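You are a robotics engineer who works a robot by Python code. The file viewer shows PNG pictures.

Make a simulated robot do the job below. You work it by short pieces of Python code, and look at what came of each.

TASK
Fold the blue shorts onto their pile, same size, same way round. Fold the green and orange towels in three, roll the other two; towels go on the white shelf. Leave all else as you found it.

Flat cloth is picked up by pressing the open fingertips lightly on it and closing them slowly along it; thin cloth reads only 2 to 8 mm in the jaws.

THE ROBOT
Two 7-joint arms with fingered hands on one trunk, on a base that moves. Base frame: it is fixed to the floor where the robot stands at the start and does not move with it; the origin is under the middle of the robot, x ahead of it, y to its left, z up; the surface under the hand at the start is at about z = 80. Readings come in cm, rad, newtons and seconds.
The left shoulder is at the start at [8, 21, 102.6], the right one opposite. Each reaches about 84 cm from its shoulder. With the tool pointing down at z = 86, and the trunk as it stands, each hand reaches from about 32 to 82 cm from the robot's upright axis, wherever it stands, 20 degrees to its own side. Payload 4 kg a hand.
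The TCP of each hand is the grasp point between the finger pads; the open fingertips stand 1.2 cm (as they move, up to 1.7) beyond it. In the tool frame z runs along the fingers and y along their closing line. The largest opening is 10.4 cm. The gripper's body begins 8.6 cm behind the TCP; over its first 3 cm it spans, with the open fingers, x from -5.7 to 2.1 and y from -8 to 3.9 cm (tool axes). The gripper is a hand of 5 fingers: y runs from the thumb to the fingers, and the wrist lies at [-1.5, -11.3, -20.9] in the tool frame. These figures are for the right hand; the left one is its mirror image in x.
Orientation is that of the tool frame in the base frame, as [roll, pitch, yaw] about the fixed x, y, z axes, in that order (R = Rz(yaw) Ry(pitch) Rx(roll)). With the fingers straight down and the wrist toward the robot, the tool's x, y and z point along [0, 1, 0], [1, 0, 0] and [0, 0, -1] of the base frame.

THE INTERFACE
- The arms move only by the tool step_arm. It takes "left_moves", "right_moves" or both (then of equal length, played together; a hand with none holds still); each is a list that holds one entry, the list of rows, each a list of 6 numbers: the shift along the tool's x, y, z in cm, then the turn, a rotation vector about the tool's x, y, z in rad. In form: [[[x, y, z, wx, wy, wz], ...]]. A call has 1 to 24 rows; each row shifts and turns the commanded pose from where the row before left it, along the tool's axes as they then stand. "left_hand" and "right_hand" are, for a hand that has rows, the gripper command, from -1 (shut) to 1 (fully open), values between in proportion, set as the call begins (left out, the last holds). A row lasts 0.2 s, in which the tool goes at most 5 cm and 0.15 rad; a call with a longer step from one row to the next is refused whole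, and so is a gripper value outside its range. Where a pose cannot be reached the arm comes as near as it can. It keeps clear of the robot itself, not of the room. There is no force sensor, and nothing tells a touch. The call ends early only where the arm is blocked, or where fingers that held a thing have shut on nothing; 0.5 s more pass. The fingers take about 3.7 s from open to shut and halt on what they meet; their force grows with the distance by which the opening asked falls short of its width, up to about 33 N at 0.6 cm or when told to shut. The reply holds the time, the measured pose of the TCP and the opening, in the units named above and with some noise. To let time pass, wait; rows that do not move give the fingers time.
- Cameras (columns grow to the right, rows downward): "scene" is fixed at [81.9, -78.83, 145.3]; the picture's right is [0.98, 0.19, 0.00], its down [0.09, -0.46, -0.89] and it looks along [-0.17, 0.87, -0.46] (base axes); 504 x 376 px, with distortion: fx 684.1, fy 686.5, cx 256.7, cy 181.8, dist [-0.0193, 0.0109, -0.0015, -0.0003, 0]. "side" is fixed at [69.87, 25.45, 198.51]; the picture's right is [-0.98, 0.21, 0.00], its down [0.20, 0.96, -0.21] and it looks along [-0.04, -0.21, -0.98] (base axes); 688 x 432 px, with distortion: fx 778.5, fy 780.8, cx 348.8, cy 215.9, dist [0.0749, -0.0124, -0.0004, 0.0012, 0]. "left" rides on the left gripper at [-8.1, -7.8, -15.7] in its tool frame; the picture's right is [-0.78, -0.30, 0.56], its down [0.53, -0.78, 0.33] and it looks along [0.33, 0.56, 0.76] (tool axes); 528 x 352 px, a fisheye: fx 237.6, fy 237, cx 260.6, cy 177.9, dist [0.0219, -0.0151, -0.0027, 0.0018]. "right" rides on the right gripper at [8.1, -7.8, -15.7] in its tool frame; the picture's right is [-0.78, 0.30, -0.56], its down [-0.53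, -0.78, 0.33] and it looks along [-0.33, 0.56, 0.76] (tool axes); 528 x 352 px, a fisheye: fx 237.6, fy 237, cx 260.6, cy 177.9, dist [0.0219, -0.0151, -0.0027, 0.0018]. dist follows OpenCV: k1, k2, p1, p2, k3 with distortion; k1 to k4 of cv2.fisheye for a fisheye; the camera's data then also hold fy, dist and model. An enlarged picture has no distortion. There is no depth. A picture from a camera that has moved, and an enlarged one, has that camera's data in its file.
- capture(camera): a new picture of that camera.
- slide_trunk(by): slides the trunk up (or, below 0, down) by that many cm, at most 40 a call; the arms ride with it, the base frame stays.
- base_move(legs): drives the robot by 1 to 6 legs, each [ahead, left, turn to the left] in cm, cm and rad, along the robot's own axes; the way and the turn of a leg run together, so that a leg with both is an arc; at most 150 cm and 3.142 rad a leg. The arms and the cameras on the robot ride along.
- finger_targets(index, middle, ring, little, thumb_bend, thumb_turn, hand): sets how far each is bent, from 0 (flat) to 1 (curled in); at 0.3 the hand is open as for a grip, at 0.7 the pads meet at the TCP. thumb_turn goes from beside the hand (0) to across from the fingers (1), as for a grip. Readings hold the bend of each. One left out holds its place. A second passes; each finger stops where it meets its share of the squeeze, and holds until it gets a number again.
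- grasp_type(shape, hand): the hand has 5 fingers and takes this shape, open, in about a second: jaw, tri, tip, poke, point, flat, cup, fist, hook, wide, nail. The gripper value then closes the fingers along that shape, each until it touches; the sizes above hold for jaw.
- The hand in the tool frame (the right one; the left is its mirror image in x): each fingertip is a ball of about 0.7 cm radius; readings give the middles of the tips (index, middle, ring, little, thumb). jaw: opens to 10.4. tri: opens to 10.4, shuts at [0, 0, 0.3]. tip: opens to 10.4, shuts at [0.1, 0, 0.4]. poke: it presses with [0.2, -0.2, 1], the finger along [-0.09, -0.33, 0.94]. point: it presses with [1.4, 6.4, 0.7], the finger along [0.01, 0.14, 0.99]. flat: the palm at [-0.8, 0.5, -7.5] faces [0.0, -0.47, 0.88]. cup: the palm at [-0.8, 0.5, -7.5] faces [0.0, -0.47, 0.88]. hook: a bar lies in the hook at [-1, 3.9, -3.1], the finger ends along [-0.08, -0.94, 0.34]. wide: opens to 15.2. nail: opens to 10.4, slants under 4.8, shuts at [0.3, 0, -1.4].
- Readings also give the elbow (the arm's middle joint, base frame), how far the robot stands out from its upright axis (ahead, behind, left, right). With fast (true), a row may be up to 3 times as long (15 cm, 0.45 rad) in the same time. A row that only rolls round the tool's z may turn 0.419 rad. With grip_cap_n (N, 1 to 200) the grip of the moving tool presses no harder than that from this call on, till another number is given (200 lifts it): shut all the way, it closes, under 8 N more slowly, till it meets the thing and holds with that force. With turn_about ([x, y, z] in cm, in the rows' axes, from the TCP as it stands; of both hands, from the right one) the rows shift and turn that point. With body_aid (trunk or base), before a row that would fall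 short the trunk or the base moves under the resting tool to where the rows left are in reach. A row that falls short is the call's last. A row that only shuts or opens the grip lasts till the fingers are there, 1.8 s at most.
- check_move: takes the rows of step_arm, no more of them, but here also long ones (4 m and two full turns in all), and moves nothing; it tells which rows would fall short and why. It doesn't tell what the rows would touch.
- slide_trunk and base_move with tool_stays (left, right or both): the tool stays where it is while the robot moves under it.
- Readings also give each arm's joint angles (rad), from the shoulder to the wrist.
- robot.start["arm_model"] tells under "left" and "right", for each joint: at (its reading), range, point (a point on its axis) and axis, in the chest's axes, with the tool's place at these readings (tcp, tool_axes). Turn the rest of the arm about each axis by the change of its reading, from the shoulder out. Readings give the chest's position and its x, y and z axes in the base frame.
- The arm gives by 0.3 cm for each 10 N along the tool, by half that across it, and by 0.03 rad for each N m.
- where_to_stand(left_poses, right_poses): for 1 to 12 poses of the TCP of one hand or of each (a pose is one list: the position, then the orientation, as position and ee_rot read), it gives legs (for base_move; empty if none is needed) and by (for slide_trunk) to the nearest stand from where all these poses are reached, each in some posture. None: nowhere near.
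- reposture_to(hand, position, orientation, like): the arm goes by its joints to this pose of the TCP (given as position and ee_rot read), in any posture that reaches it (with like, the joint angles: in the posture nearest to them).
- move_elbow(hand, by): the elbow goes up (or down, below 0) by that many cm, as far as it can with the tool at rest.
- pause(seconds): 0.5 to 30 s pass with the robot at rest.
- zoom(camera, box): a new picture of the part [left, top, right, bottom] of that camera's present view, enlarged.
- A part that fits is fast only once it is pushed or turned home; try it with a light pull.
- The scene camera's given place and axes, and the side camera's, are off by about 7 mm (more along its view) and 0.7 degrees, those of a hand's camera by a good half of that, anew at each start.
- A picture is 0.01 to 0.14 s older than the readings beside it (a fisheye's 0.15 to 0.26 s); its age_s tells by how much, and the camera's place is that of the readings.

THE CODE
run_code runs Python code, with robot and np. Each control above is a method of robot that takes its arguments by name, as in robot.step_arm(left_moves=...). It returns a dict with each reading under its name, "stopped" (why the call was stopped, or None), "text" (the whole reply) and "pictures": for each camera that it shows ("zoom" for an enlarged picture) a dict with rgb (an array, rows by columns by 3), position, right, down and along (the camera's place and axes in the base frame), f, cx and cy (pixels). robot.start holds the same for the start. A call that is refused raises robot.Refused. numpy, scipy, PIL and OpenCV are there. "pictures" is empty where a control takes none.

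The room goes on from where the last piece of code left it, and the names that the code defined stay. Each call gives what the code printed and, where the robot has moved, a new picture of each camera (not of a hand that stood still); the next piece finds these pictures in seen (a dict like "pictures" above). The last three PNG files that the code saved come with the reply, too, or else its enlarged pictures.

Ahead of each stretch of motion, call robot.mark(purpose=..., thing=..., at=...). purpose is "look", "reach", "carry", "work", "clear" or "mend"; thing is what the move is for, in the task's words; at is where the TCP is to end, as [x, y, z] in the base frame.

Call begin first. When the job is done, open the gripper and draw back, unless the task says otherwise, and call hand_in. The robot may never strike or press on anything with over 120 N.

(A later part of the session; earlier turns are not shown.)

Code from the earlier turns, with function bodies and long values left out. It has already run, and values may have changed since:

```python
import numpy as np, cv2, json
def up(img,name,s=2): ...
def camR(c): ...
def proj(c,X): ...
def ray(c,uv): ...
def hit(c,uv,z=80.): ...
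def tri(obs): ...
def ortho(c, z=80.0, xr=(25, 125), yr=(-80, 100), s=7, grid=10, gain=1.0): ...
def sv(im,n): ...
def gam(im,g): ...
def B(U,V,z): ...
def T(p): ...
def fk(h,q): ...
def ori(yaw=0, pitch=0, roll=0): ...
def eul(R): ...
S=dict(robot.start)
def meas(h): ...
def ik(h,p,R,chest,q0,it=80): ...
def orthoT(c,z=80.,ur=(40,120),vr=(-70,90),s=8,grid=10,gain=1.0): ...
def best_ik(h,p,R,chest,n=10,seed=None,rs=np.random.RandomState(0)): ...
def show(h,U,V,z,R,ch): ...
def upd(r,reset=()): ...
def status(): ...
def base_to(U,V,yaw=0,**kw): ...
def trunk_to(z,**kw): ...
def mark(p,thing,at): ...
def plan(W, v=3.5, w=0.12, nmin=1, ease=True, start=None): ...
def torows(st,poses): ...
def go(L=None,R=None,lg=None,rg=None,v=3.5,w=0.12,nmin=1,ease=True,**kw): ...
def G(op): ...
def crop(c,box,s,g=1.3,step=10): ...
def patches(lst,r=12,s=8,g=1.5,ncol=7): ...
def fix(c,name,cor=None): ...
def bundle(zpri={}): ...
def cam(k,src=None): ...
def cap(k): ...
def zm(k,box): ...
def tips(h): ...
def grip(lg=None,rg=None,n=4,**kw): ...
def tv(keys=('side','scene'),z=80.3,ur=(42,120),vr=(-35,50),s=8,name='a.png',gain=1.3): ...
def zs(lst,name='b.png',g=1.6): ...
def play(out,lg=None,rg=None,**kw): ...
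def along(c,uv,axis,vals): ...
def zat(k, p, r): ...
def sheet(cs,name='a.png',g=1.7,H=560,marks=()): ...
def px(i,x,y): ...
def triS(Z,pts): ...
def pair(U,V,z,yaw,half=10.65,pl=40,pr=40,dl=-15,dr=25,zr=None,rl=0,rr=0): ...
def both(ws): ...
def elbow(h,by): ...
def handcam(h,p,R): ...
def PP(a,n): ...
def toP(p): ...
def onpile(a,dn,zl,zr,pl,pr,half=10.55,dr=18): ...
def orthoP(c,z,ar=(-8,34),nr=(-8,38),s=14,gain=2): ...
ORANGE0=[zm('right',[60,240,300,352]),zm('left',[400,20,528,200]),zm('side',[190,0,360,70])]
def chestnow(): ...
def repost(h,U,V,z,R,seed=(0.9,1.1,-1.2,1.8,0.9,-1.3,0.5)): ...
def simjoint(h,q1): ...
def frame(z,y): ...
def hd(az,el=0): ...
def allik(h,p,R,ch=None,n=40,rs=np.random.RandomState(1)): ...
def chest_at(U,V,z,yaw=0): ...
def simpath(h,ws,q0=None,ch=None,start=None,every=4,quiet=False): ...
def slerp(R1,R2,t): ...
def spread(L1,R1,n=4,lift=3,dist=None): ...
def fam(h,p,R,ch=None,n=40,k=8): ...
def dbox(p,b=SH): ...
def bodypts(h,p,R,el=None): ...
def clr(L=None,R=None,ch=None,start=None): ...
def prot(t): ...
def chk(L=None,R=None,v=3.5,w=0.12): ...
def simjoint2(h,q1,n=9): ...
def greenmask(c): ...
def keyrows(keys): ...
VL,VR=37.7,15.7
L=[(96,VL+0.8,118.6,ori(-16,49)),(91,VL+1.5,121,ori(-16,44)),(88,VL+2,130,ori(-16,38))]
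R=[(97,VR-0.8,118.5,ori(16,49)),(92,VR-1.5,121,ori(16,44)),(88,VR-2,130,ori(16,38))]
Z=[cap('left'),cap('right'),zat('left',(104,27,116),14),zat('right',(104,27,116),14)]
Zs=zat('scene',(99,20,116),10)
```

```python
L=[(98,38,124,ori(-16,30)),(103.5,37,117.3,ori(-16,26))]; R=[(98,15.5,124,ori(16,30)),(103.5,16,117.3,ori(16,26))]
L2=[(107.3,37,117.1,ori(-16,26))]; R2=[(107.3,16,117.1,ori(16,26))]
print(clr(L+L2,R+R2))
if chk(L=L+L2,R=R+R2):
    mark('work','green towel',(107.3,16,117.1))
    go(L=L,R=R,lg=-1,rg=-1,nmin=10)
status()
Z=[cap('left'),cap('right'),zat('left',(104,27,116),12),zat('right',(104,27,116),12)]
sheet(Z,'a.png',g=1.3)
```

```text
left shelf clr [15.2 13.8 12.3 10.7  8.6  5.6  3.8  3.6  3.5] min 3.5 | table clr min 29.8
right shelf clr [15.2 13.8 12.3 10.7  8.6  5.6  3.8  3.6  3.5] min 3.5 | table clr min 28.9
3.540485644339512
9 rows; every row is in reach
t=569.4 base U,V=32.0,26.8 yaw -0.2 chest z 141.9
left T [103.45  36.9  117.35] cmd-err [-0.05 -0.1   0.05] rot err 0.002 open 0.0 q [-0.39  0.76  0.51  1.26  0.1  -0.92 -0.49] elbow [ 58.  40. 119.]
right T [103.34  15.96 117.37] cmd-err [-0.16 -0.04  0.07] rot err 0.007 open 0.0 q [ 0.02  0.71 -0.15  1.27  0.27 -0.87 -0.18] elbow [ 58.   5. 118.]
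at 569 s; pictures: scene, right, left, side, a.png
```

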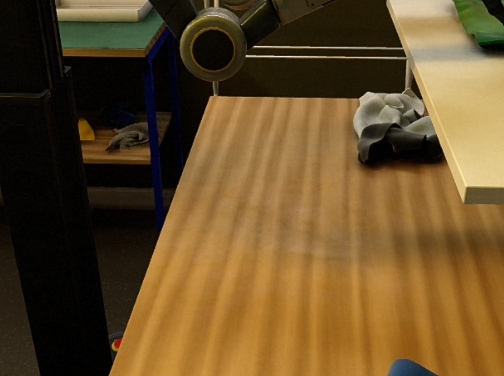

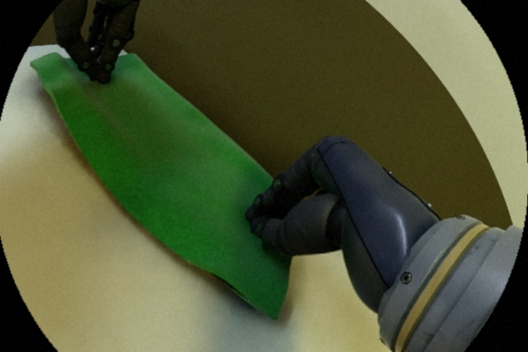

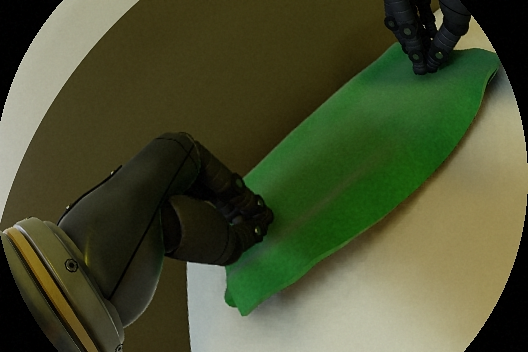

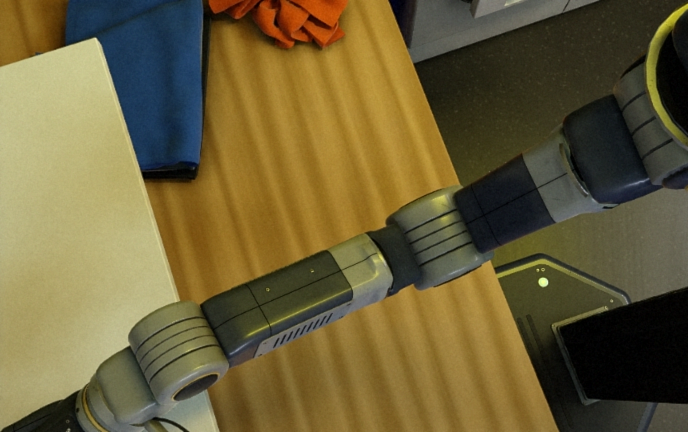

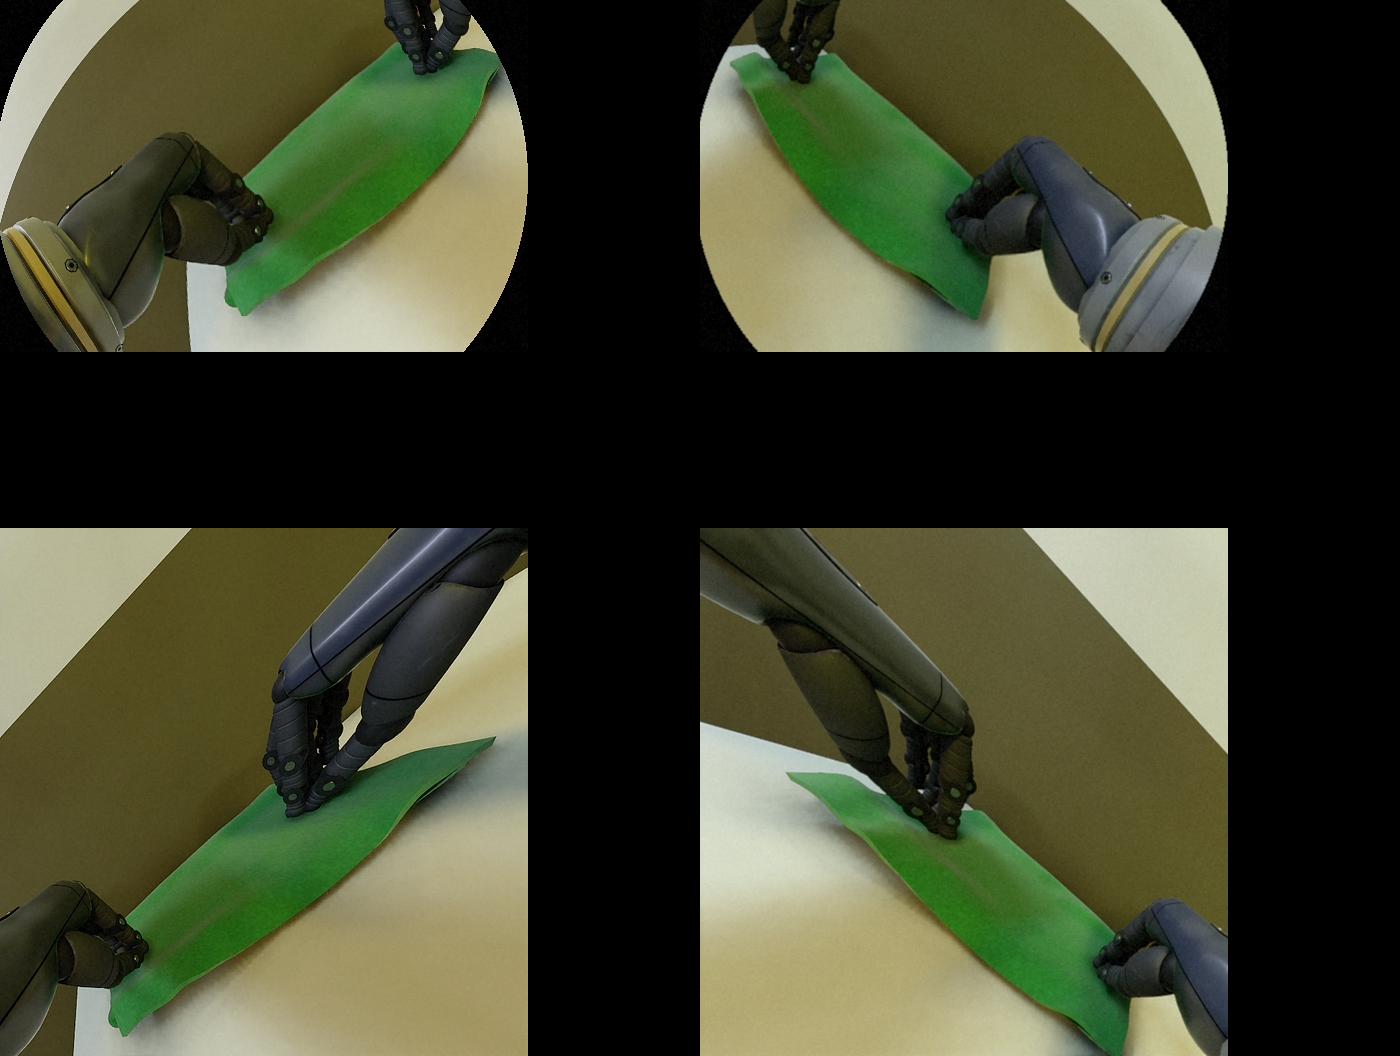

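```python
L=[(103.7,37,116.95,ori(-16,26)),(107.2,37,116.95,ori(-16,26))]; R=[(103.7,16,116.95,ori(16,26)),(107.2,16,116.95,ori(16,26))]
out={'left':keyrows([(0,103.5,37,117.3,ori(-16,26)),(2,103.6,37,116.95,ori(-16,26)),(8,107.2,37,116.95,ori(-16,26))]),'right':keyrows([(0,103.5,16,117.3,ori(16,26)),(2,103.6,16,116.95,ori(16,26)),(8,107.2,16,116.95,ori(16,26))])}
play(out); status()
Z=[cap('left'),cap('right'),zat('scene',(101,20,116),10)]
sheet(Z,'a.png',g=1.3)
```

```text
t=572.3 base U,V=32.0,26.8 yaw -0.2 chest z 141.9
left T [107.07  36.9  117.14] cmd-err [-0.13 -0.1   0.19] rot err 0.004 open 0.0 q [-0.33  0.87  0.49  1.06  0.1  -0.83 -0.52] elbow [ 60.  40. 121.]
right T [107.11  15.94 117.05] cmd-err [-0.09 -0.06  0.1 ] rot err 0.007 open 0.0 q [ 0.01  0.82 -0.15  1.06  0.31 -0.78 -0.21] elbow [ 61.   5. 120.]
at 572 s; pictures: scene, right, left, side, a.png
```

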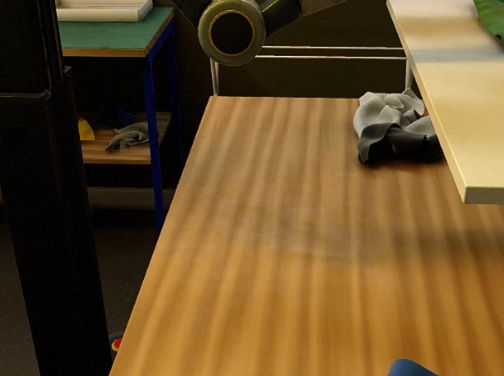

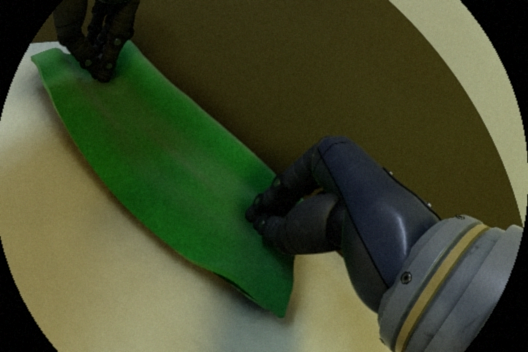

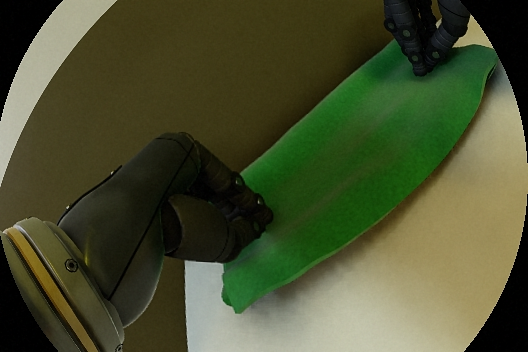

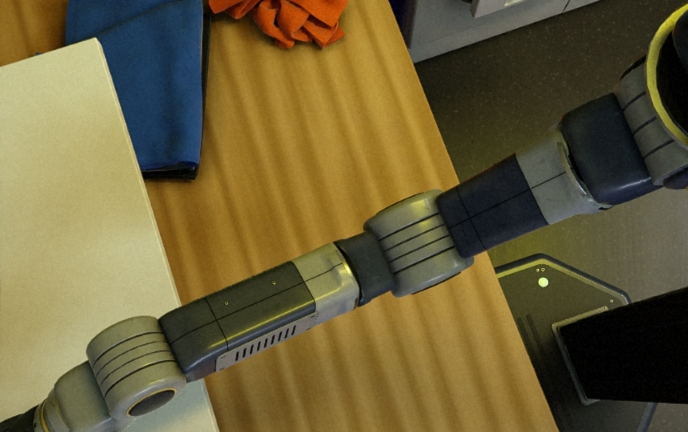

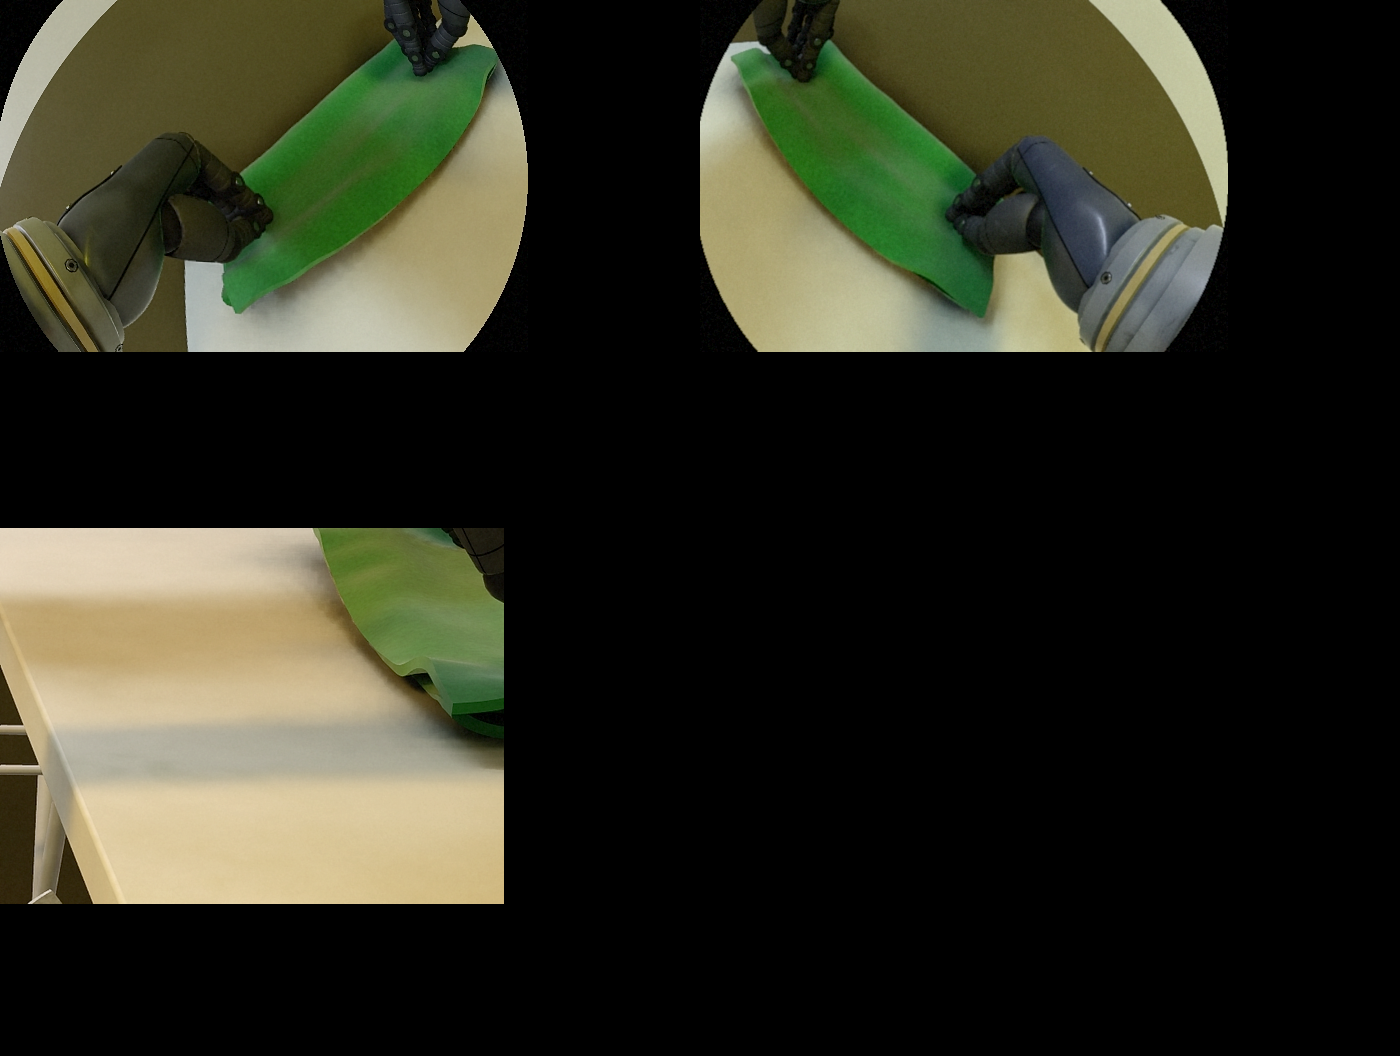

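```python
mark('clear','green towel',(78,13,126))
L=[(105,37.5,122,ori(-16,28)),(92,39,127,ori(-16,32)),(78,41,126,ori(-16,34))]; R=[(105,15.5,122,ori(16,28)),(92,14,127,ori(16,32)),(78,12,126,ori(16,34))]
if clr(L,R)>2 and chk(L=L,R=R):
    go(L=L[:1],R=R[:1],nmin=2)
    go(L=L[1:],R=R[1:],lg=G(4.2),rg=G(4.2))
status()
Z=[zat('left',(106,27,116),16),zat('right',(106,27,116),16),zat('side',(62,-42,82),16),zat('scene',(101,20,116),10)]
sheet(Z,'a.png',g=1.3)
```

```text
left shelf clr [ 4.9  7.3  9.2 10.7 11.9 12.6 12.9 13.5 14.6 15.9 16.3 16.6] min 4.9 | table clr min 26.5
right shelf clr [ 4.9  7.3  9.2 10.7 11.9 12.6 12.9 13.5 14.6 15.9 16.3 16.6] min 4.9 | table clr min 26.4
12 rows; every row is in reach
t=576.8 base U,V=32.0,26.8 yaw -0.2 chest z 141.9
left T [ 77.89  40.99 126.1 ] cmd-err [-0.11 -0.01  0.1 ] rot err 0.004 open 4.26 q [-0.55  0.13  0.6   2.39  0.3  -1.31 -0.26] elbow [ 42.  46. 112.]
right T [ 77.87  11.98 126.09] cmd-err [-0.13 -0.02  0.09] rot err 0.006 open 4.12 q [ 0.15  0.12 -0.1   2.39  0.32 -1.29 -0.2 ] elbow [ 42.   5. 112.]
at 577 s; pictures: scene, right, left, side, a.png
```

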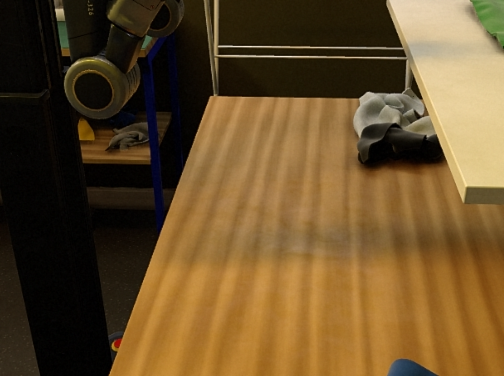

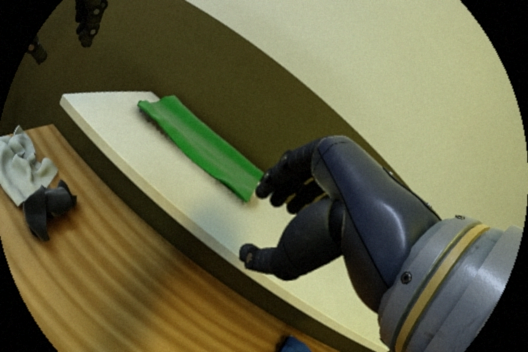

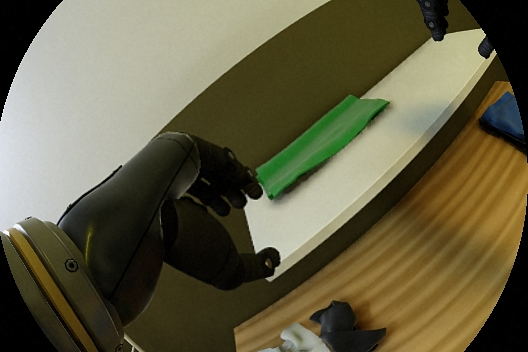

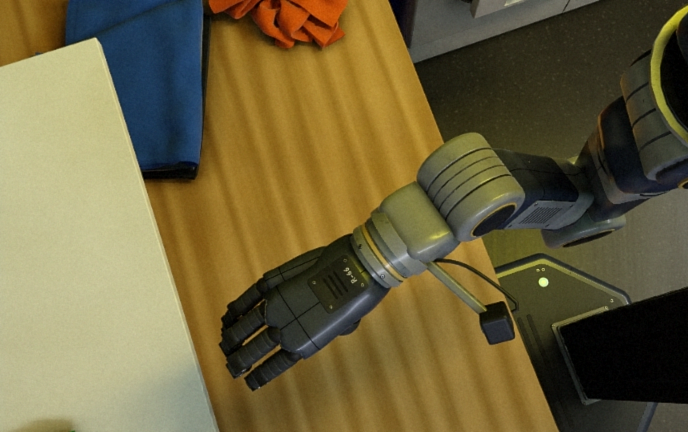

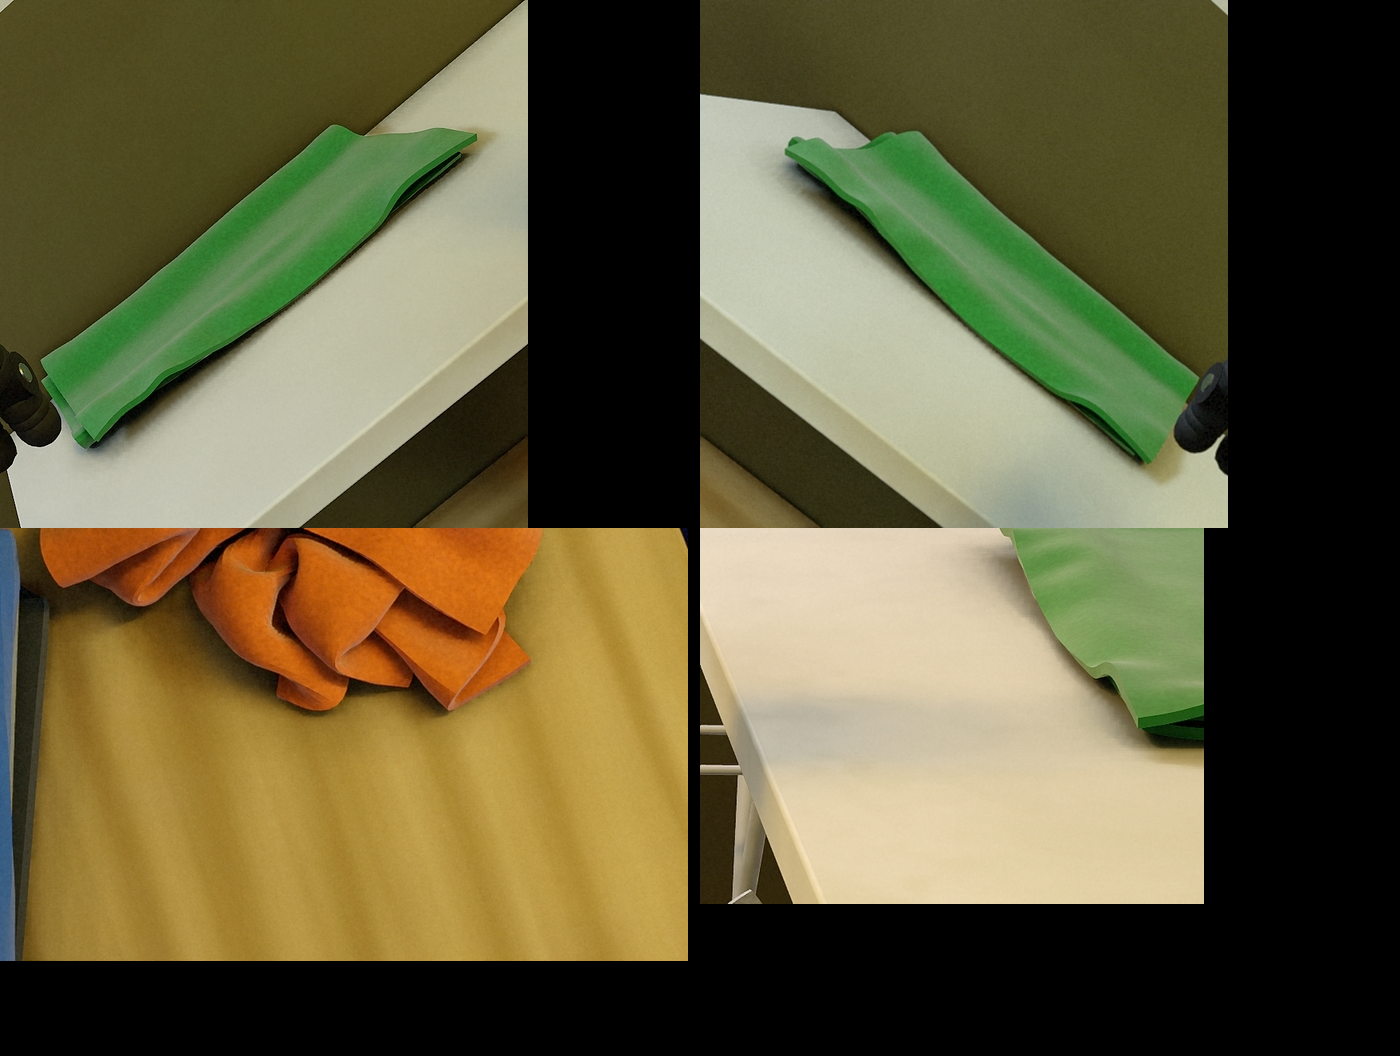

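```python
print('far-left',triS(Z,{0:(42,360),1:(917,131)}))
print('far-right',triS(Z,{0:(335,125),1:(1200,378)}))
print('near-left',triS(Z,{0:(97,441),1:(785,151)}))
print('near-right',triS(Z,{0:(477,136),1:(1148,463),3:(1140,720)}))
print('back-left shelf',T(hit(Z[1],px(1,835,112),114.8)),'wall',T(hit(Z[0],(450,64),114.8)))
Z2=[zat('left',(108,12,117),6),zat('right',(108,41,117),6),zat('left',(108,41,117),6),zat('right',(108,14,117),6)]
sheet(Z2,'a.png',g=1.4)
```

```text
far-left (array([112. ,  40.6, 119. ]), [0.05, 0.05])
far-right (array([112.2,  12. , 118.3]), [0.02, 0.02])
near-left (array([ 99.3,  40.5, 116.6]), [0.02, 0.02])
near-right (array([ 99.7,  11.6, 116. ]), [0.24, 0.32, 0.29])
back-left shelf [114.89  48.34 114.8 ] wall [115.86  -0.2  114.8 ]
at 577 s; pictures: a.png
```

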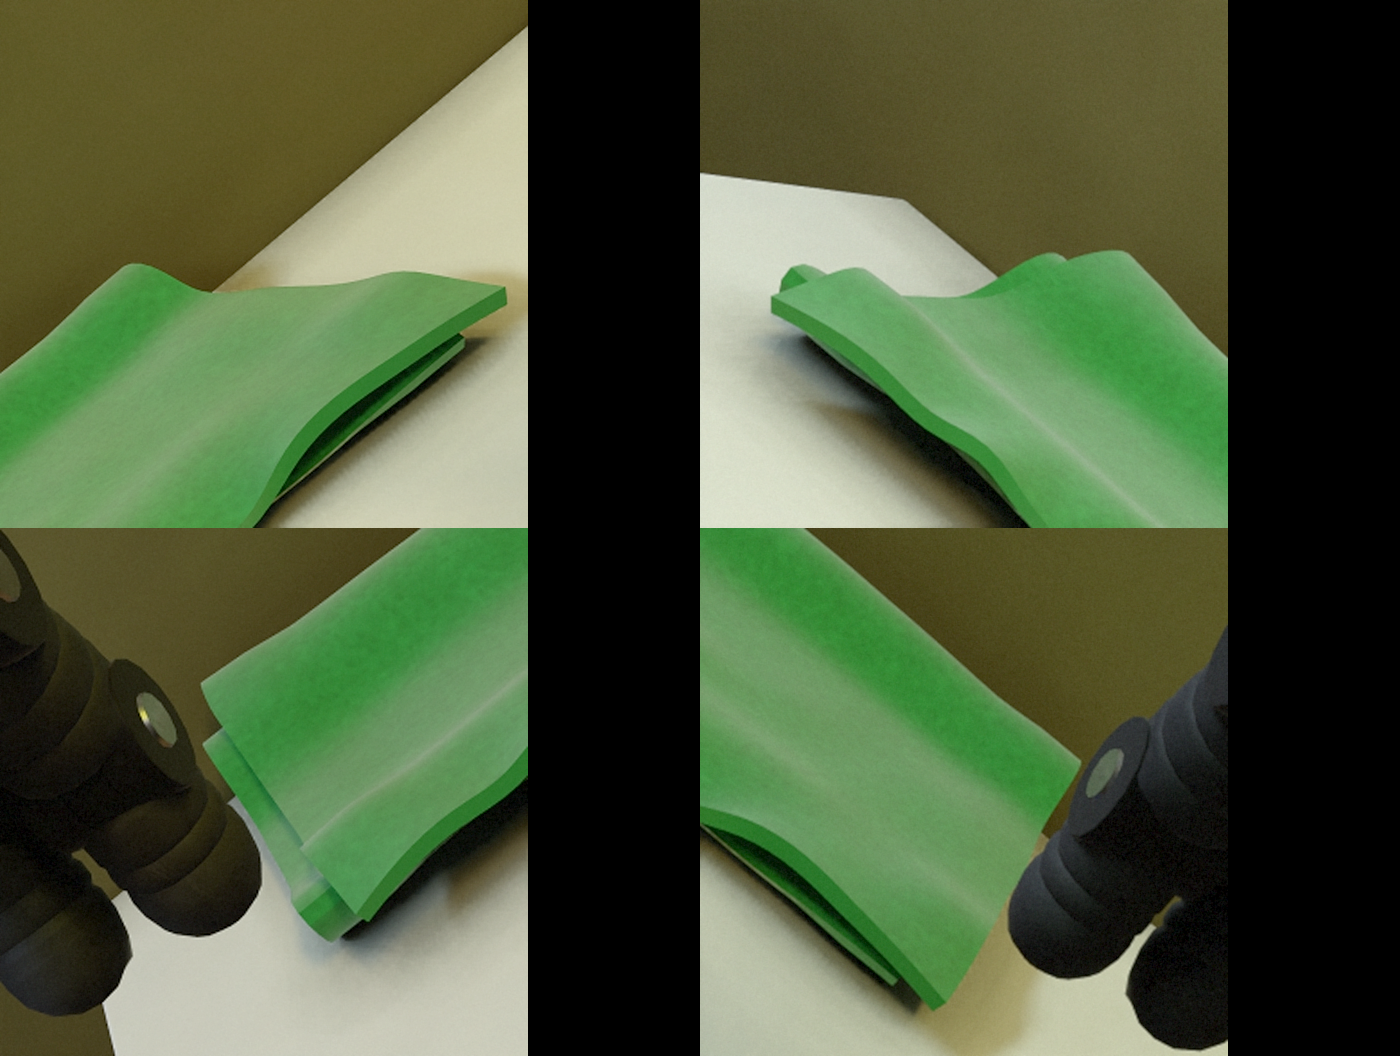

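```python
mark('mend','green towel',(104,16,117))
L=[(92,38.5,126,ori(-16,30)),(103,37.3,122,ori(-16,27)),(106.5,37,117.3,ori(-16,26))]; R=[(92,14.5,126,ori(16,30)),(103,15.7,122,ori(16,27)),(106.5,16,117.3,ori(16,26))]
if clr(L,R)>2 and chk(L=L,R=R):
    go(L=L,R=R,lg=-1,rg=-1)
    out={h:keyrows([(0,106.5,V,117.3,ori(y,26)),(2,106.4,V,117.0,ori(y,26)),(7,103.9,V,117.0,ori(y,26)),(9,103.5,V,119.5,ori(y,26)),(13,96,V,127,ori(y,30))]) for h,V,y in (('left',37,-16),('right',16,16))}
    play(out)
status()
Z=[zat('left',(106,27,116),16),zat('right',(106,27,116),16),cap('left'),cap('right')]
sheet(Z,'a.png',g=1.3)
```

```text
left shelf clr [16.  15.3 13.8 12.6 12.1 11.7 10.6  9.2  7.4  5.1  3.7] min 3.7 | table clr min 26.8
right shelf clr [16.  15.3 13.8 12.6 12.1 11.7 10.6  9.2  7.4  5.1  3.7] min 3.7 | table clr min 26.5
11 rows; every row is in reach
t=583.8 base U,V=32.0,26.8 yaw -0.2 chest z 141.9
left T [ 95.81  36.96 127.01] cmd-err [-0.19 -0.04  0.01] rot err 0.004 open 0.0 q [-0.48  0.72  0.51  1.7   0.05 -1.23 -0.4 ] elbow [ 56.  38. 118.]
right T [ 95.79  15.92 127.08] cmd-err [-0.21 -0.08  0.08] rot err 0.004 open 0.0 q [ 0.02  0.66 -0.14  1.71  0.22 -1.19 -0.08] elbow [ 57.   5. 117.]
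at 584 s; pictures: scene, right, left, side, a.png
```

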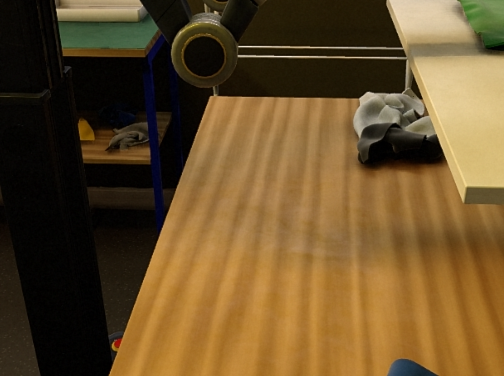

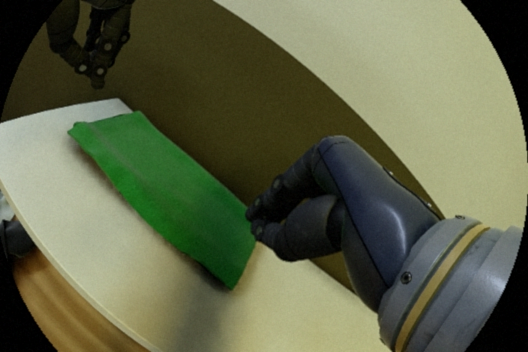

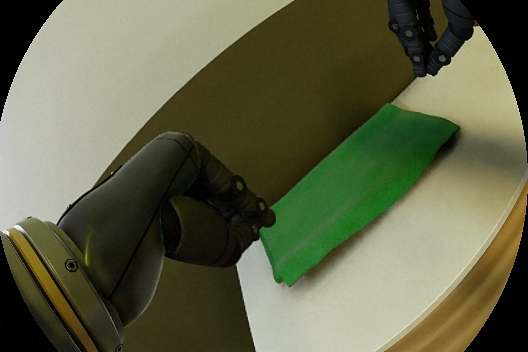

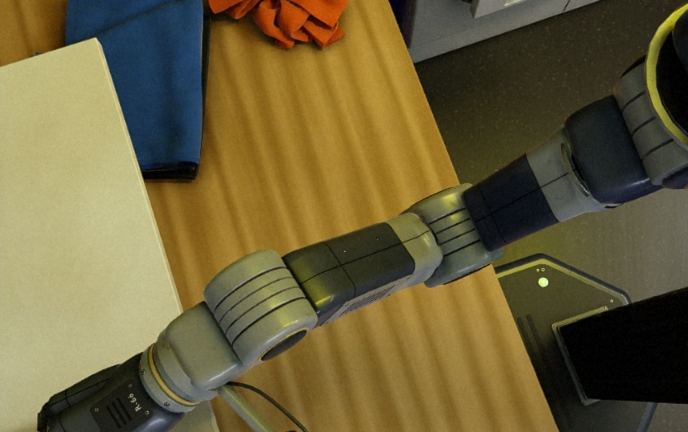

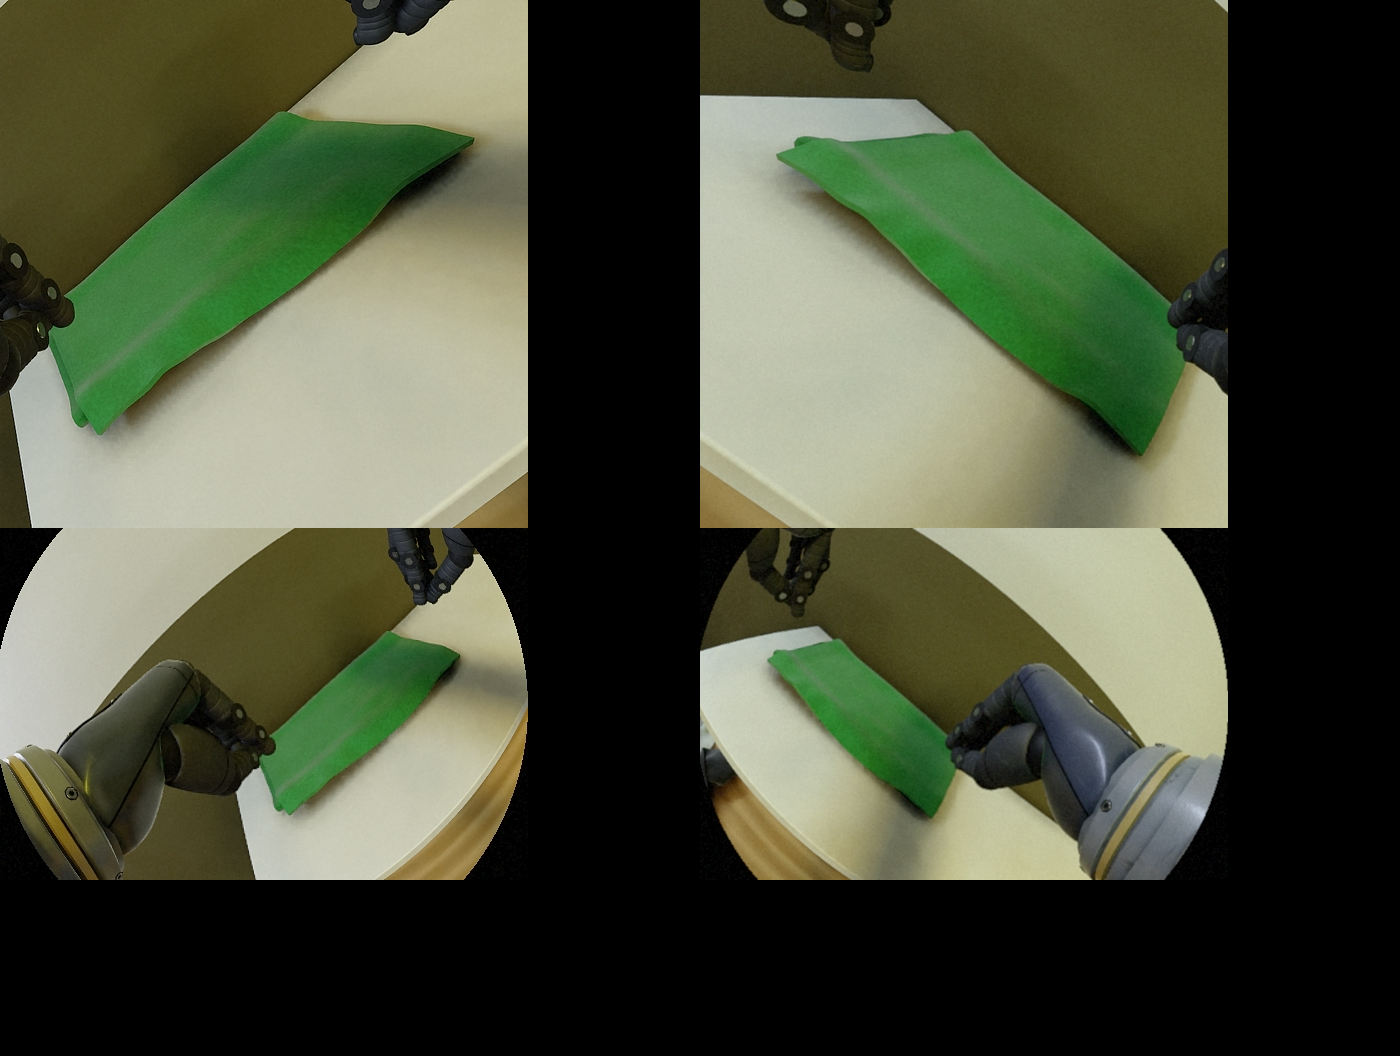

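```python
print('near-left',triS(Z,{0:(101,433),1:(777,156)}),'near-right',triS(Z,{0:(474,140),1:(1141,454)}))
mark('reach','orange towel',(56,-36,100))
L=[(84,37,125.5,ori(-18,28)),(74,33,117,ori(-24,18))]; R=[(84,12,125.5,ori(10,28)),(74,5,115,ori(-4,14))]
if clr(L,R)>2 and chk(L=L,R=R):
    go(L=L,R=R,lg=G(4.2),rg=G(4.2))
    r=base_to(17,-8); print(r['stopped'])
    trunk_to(132)
status()
Z=[cap('left'),cap('right'),zat('left',(62,-45,83),16),zat('right',(62,-45,83),16)]
sheet(Z,'a.png',g=1.4)
```

```text
near-left (array([ 97.1,  40.3, 117. ]), [0.05, 0.05]) near-right (array([ 97. ,  12.2, 116.5]), [0.02, 0.02])
left shelf clr [13.  13.  13.3 14.  14.1 13.3 12.4 11.5 10.8 10.6] min 10.6 | table clr min 26.6
right shelf clr [13.  13.  13.3 14.1 14.1 13.2 12.2 11.2 10.6 10.4] min 10.4 | table clr min 26.6
10 rows; every row is in reach
None
t=591.6 base U,V=17.2,-8.2 yaw 0.5 chest z 132.0
left T [ 58.73  -1.8  107.19] cmd-err [0. 0. 0.] rot err 0.000 open 4.28 q [-0.8   0.02  0.47  2.29  0.08 -1.34 -0.08] elbow [ 23.  13. 102.]
right T [ 59.01 -29.84 105.13] cmd-err [0. 0. 0.] rot err 0.000 open 4.26 q [ 0.13 -0.09 -0.06  2.34 -0.   -1.35 -0.  ] elbow [ 21. -29. 102.]
at 592 s; pictures: scene, right, left, side, a.png
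```

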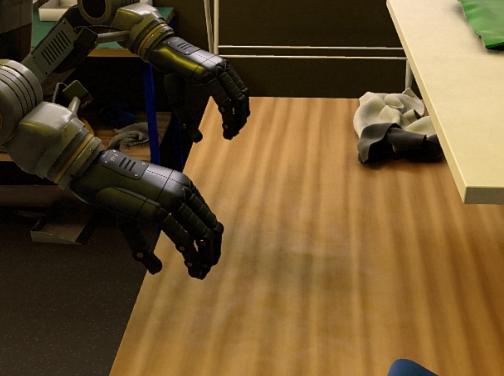

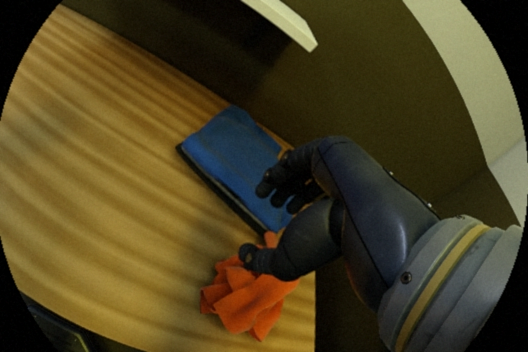

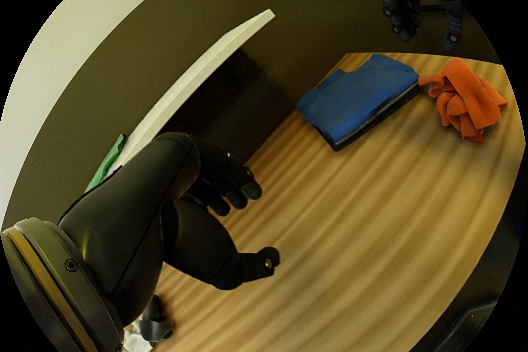

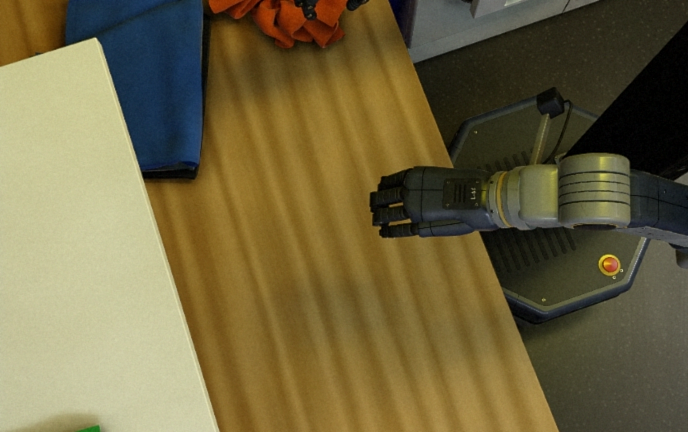

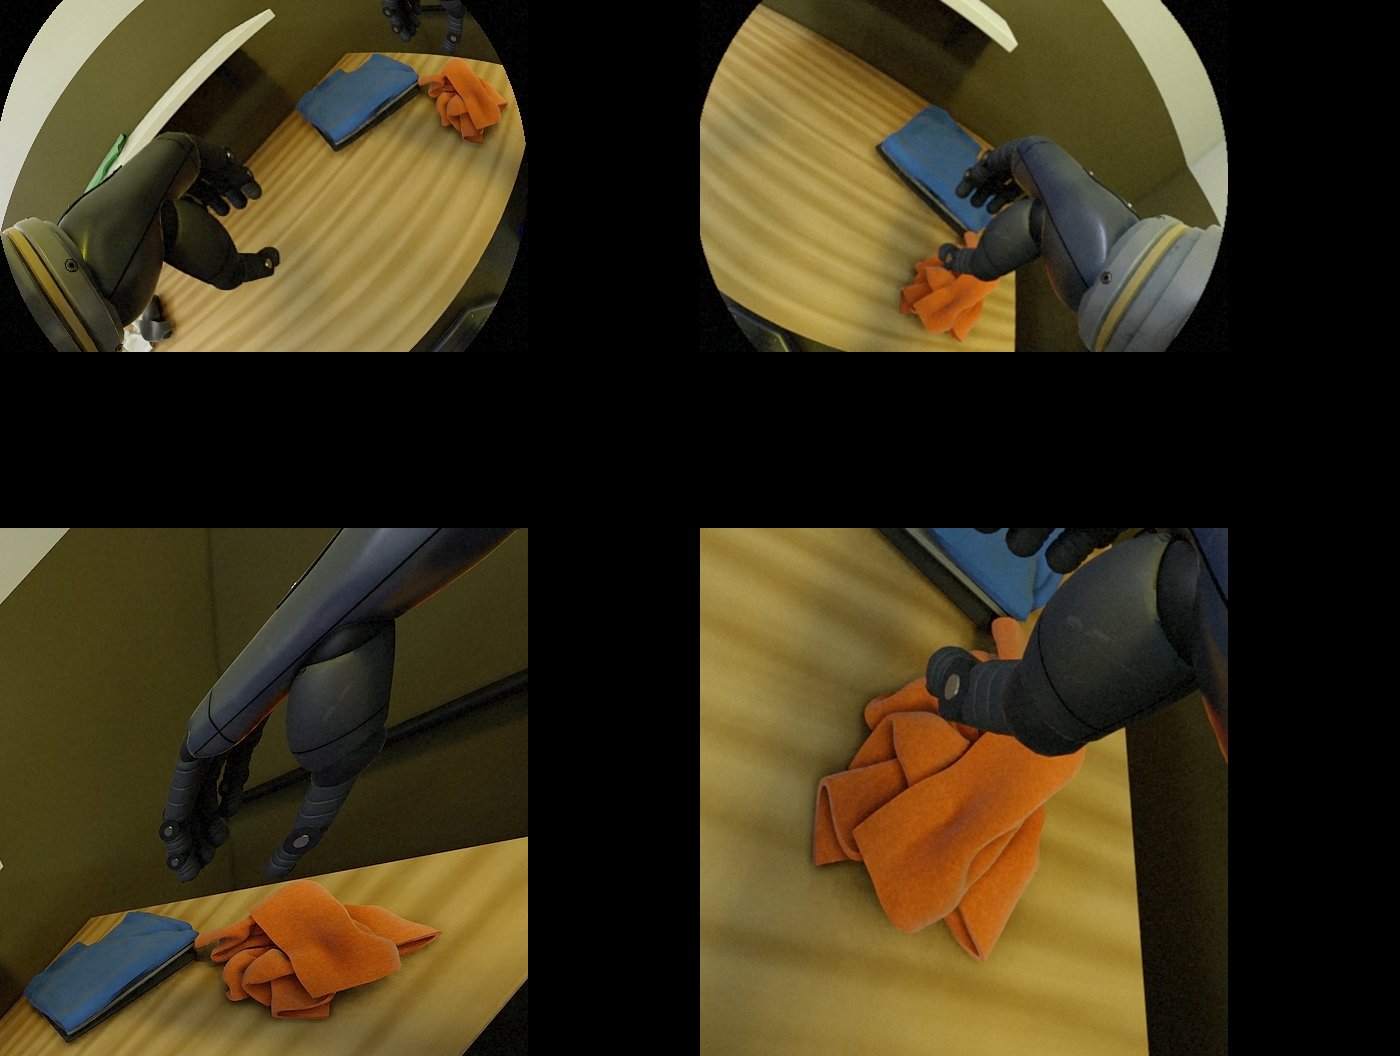

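```python
def zpix(k,uv,h):
    c=cap(k); H,W=c['rgb'].shape[:2]
    return zm(k,[max(0,uv[0]-h),max(0,uv[1]-h),min(W,uv[0]+h),min(H,uv[1]+h)])
Z=[zpix('left',(465,102),50),zpix('right',(248,288),56),zpix('side',(300,25),55),zpix('left',(470,125),26)]
sheet(Z,'a.png',g=1.5)
```

```text
at 592 s; pictures: a.png
```

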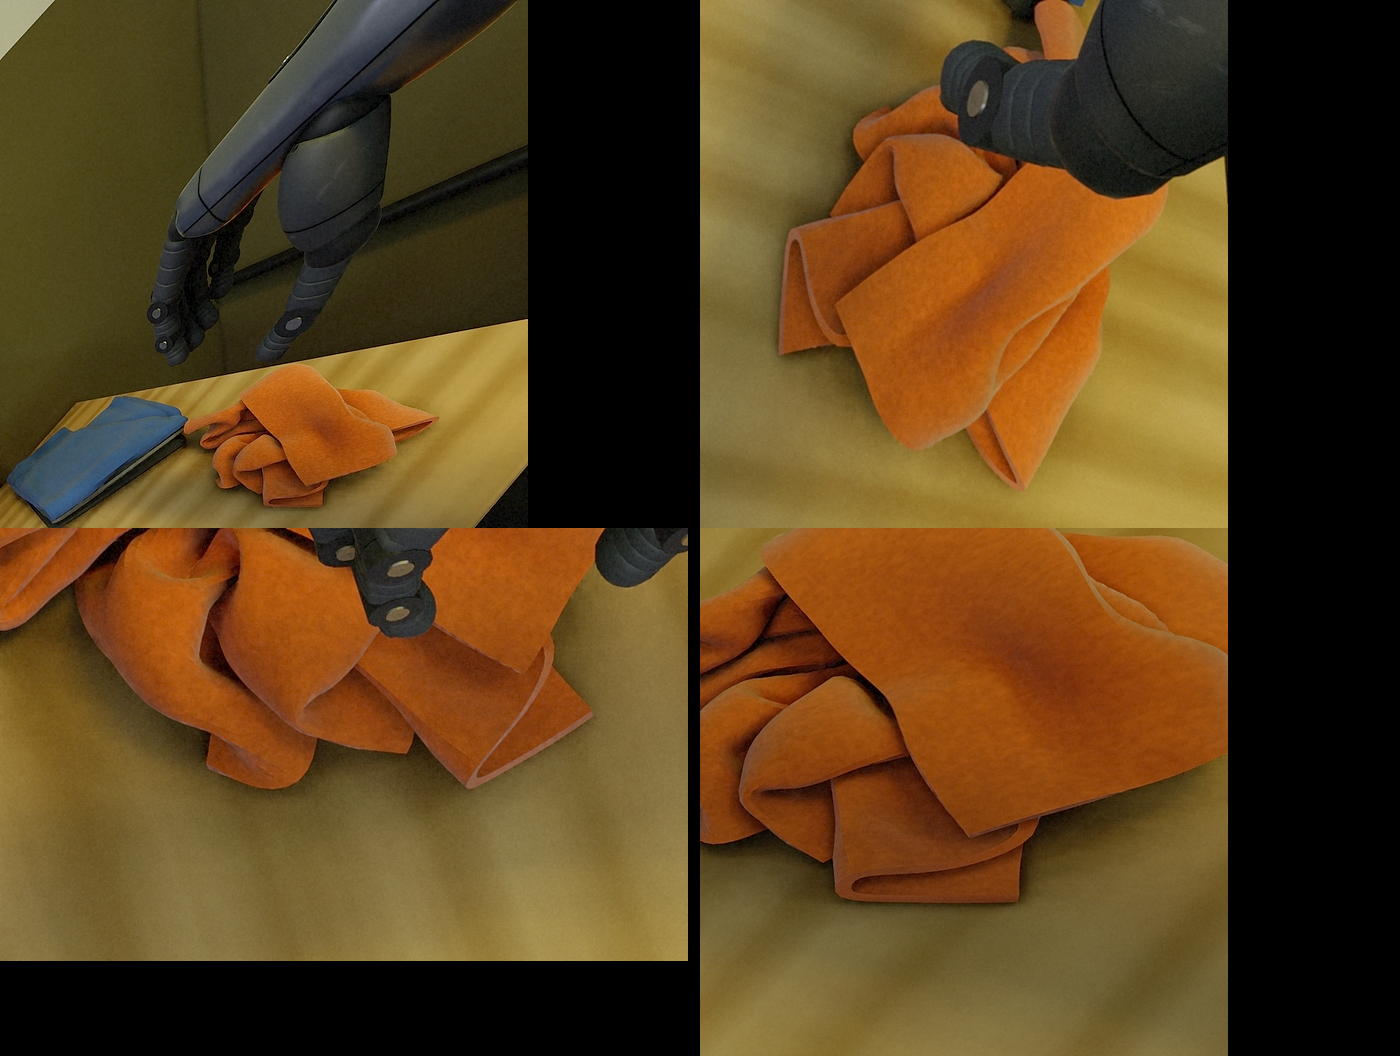

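```python
P={}
P['A']=triS(Z,{1:(835,302),2:(525,673),3:(970,835)})
P['f1']=triS(Z,{1:(920,448),0:(395,455)})
P['m']=triS(Z,{1:(840,343),2:(552,645),3:(1038,822)})
P['f2']=triS(Z,{1:(793,230),2:(470,787),3:(840,895)})
P['B']=triS(Z,{1:(780,353),2:(592,714),3:(1018,900)})
P['Aedge']=triS(Z,{1:(915,240),3:(885,700)})
P['tip']=triS(Z,{1:(1022,489),0:(438,418)})
P['C?']=triS(Z,{1:(831,216),2:(408,752),3:(824,862)})
for k,v in P.items(): print(k,v)
print('B edge',T(hit(Z[1],px(1,830,345),80.3)),T(hit(Z[2],px(2,553,672),80.3)))
ks=['A','f1','m','f2','B']; print(sum(np.linalg.norm(P[a][0]-P[b][0]) for a,b in zip(ks,ks[1:])))
```

```text
A (array([ 56.7, -37.4,  82.7]), [0.07, 0.26, 0.32])
f1 (array([ 52.6, -42.3,  83.1]), [0.13, 0.13])
m (array([ 55.5, -38.1,  82.7]), [0.12, 0.43, 0.47])
f2 (array([ 59.2, -35.3,  81. ]), [0.08, 0.28, 0.3])
B (array([ 55. , -36.5,  80.6]), [0.05, 0.27, 0.31])
Aedge (array([ 57.9, -36.3,  90.3]), [0.44, 0.44])
tip (array([ 52.1, -47.7,  82.8]), [0.15, 0.15])
C? (array([ 60.6, -37.1,  80.7]), [0.06, 0.29, 0.29])
B edge [ 55.79 -38.68  80.3 ] [ 55.81 -38.09  80.3 ]
20.84913468391437
at 592 s; pictures: none, as the robot has not moved
```

```python
def curve3(Z,i,pa,j,pb,n=200):
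    pb=np.array([px(j,*p) for p in pb],float); s=np.r_[0,np.cumsum(np.linalg.norm(np.diff(pb,axis=0),axis=1))]; t=np.linspace(0,s[-1],n)
    q=np.c_[np.interp(t,s,pb[:,0]),np.interp(t,s,pb[:,1])]; D=ray(Z[j],q); o2=Z[j]['position']; o1=Z[i]['position']; out=[]
    for p in pa:
        d=ray(Z[i],px(i,*p))[0]; N=np.cross(d,D); N/=np.linalg.norm(N,axis=1)[:,None]; e=np.abs(N@(o2-o1)); k=e.argmin()
        X,er=tri([(Z[i],px(i,*p)),(Z[j],q[k])]); out.append(np.r_[T(X),e[k]])
    return np.round(out,1)
e2r=[(835,302),(870,272),(915,241),(960,218),(990,200),(1010,178),(1027,162)]
e2l=[(970,835),(940,800),(912,755),(893,712),(880,692),(840,655),(800,612),(765,565)]
print(curve3(Z,1,e2r,3,e2l))
print(curve3(Z,2,[(525,673),(480,652),(440,632)],3,e2l))
print(curve3(Z,1,[(835,302),(850,340),(868,385),(885,420)],3,[(970,835),(1040,815),(1120,793),(1228,755)]))
print(curve3(Z,1,[(800,226),(850,212),(900,200)],3,[(836,890),(833,830),(832,778),(900,758)]))
tv([Z[1],ORANGE0 if isinstance(ORANGE0,dict) else Z[2]],z=82.5,ur=(48,70),vr=(-52,-30),s=25)
```

```text
[[ 56.4 -36.6  84.4   0. ]
 [ 57.5 -37.3  85.4   0. ]
 [ 58.7 -38.5  86.4   0. ]
 [ 60.2 -40.3  86.6   0. ]
 [ 61.5 -41.9  86.2   0. ]
 [ 62.4 -42.4  87.    0. ]
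 [ 63.2 -42.9  87.4   0. ]]
[[ 56.7 -37.5  82.6   0.6]
 [ 57.5 -39.6  80.3   0.5]
 [ 58.2 -41.7  78.1   0.5]]
[[ 56.4 -37.   83.5   0.3]
 [ 55.5 -38.2  83.2   0. ]
 [ 54.3 -39.3  83.2   0. ]
 [ 53.3 -40.3  83.4   0. ]]
[[ 58.7 -34.6  83.7   0. ]
 [ 59.6 -36.3  84.4   0. ]
 [ 60.8 -38.5  84.4   0.1]]
at 592 s; pictures: a.png
```

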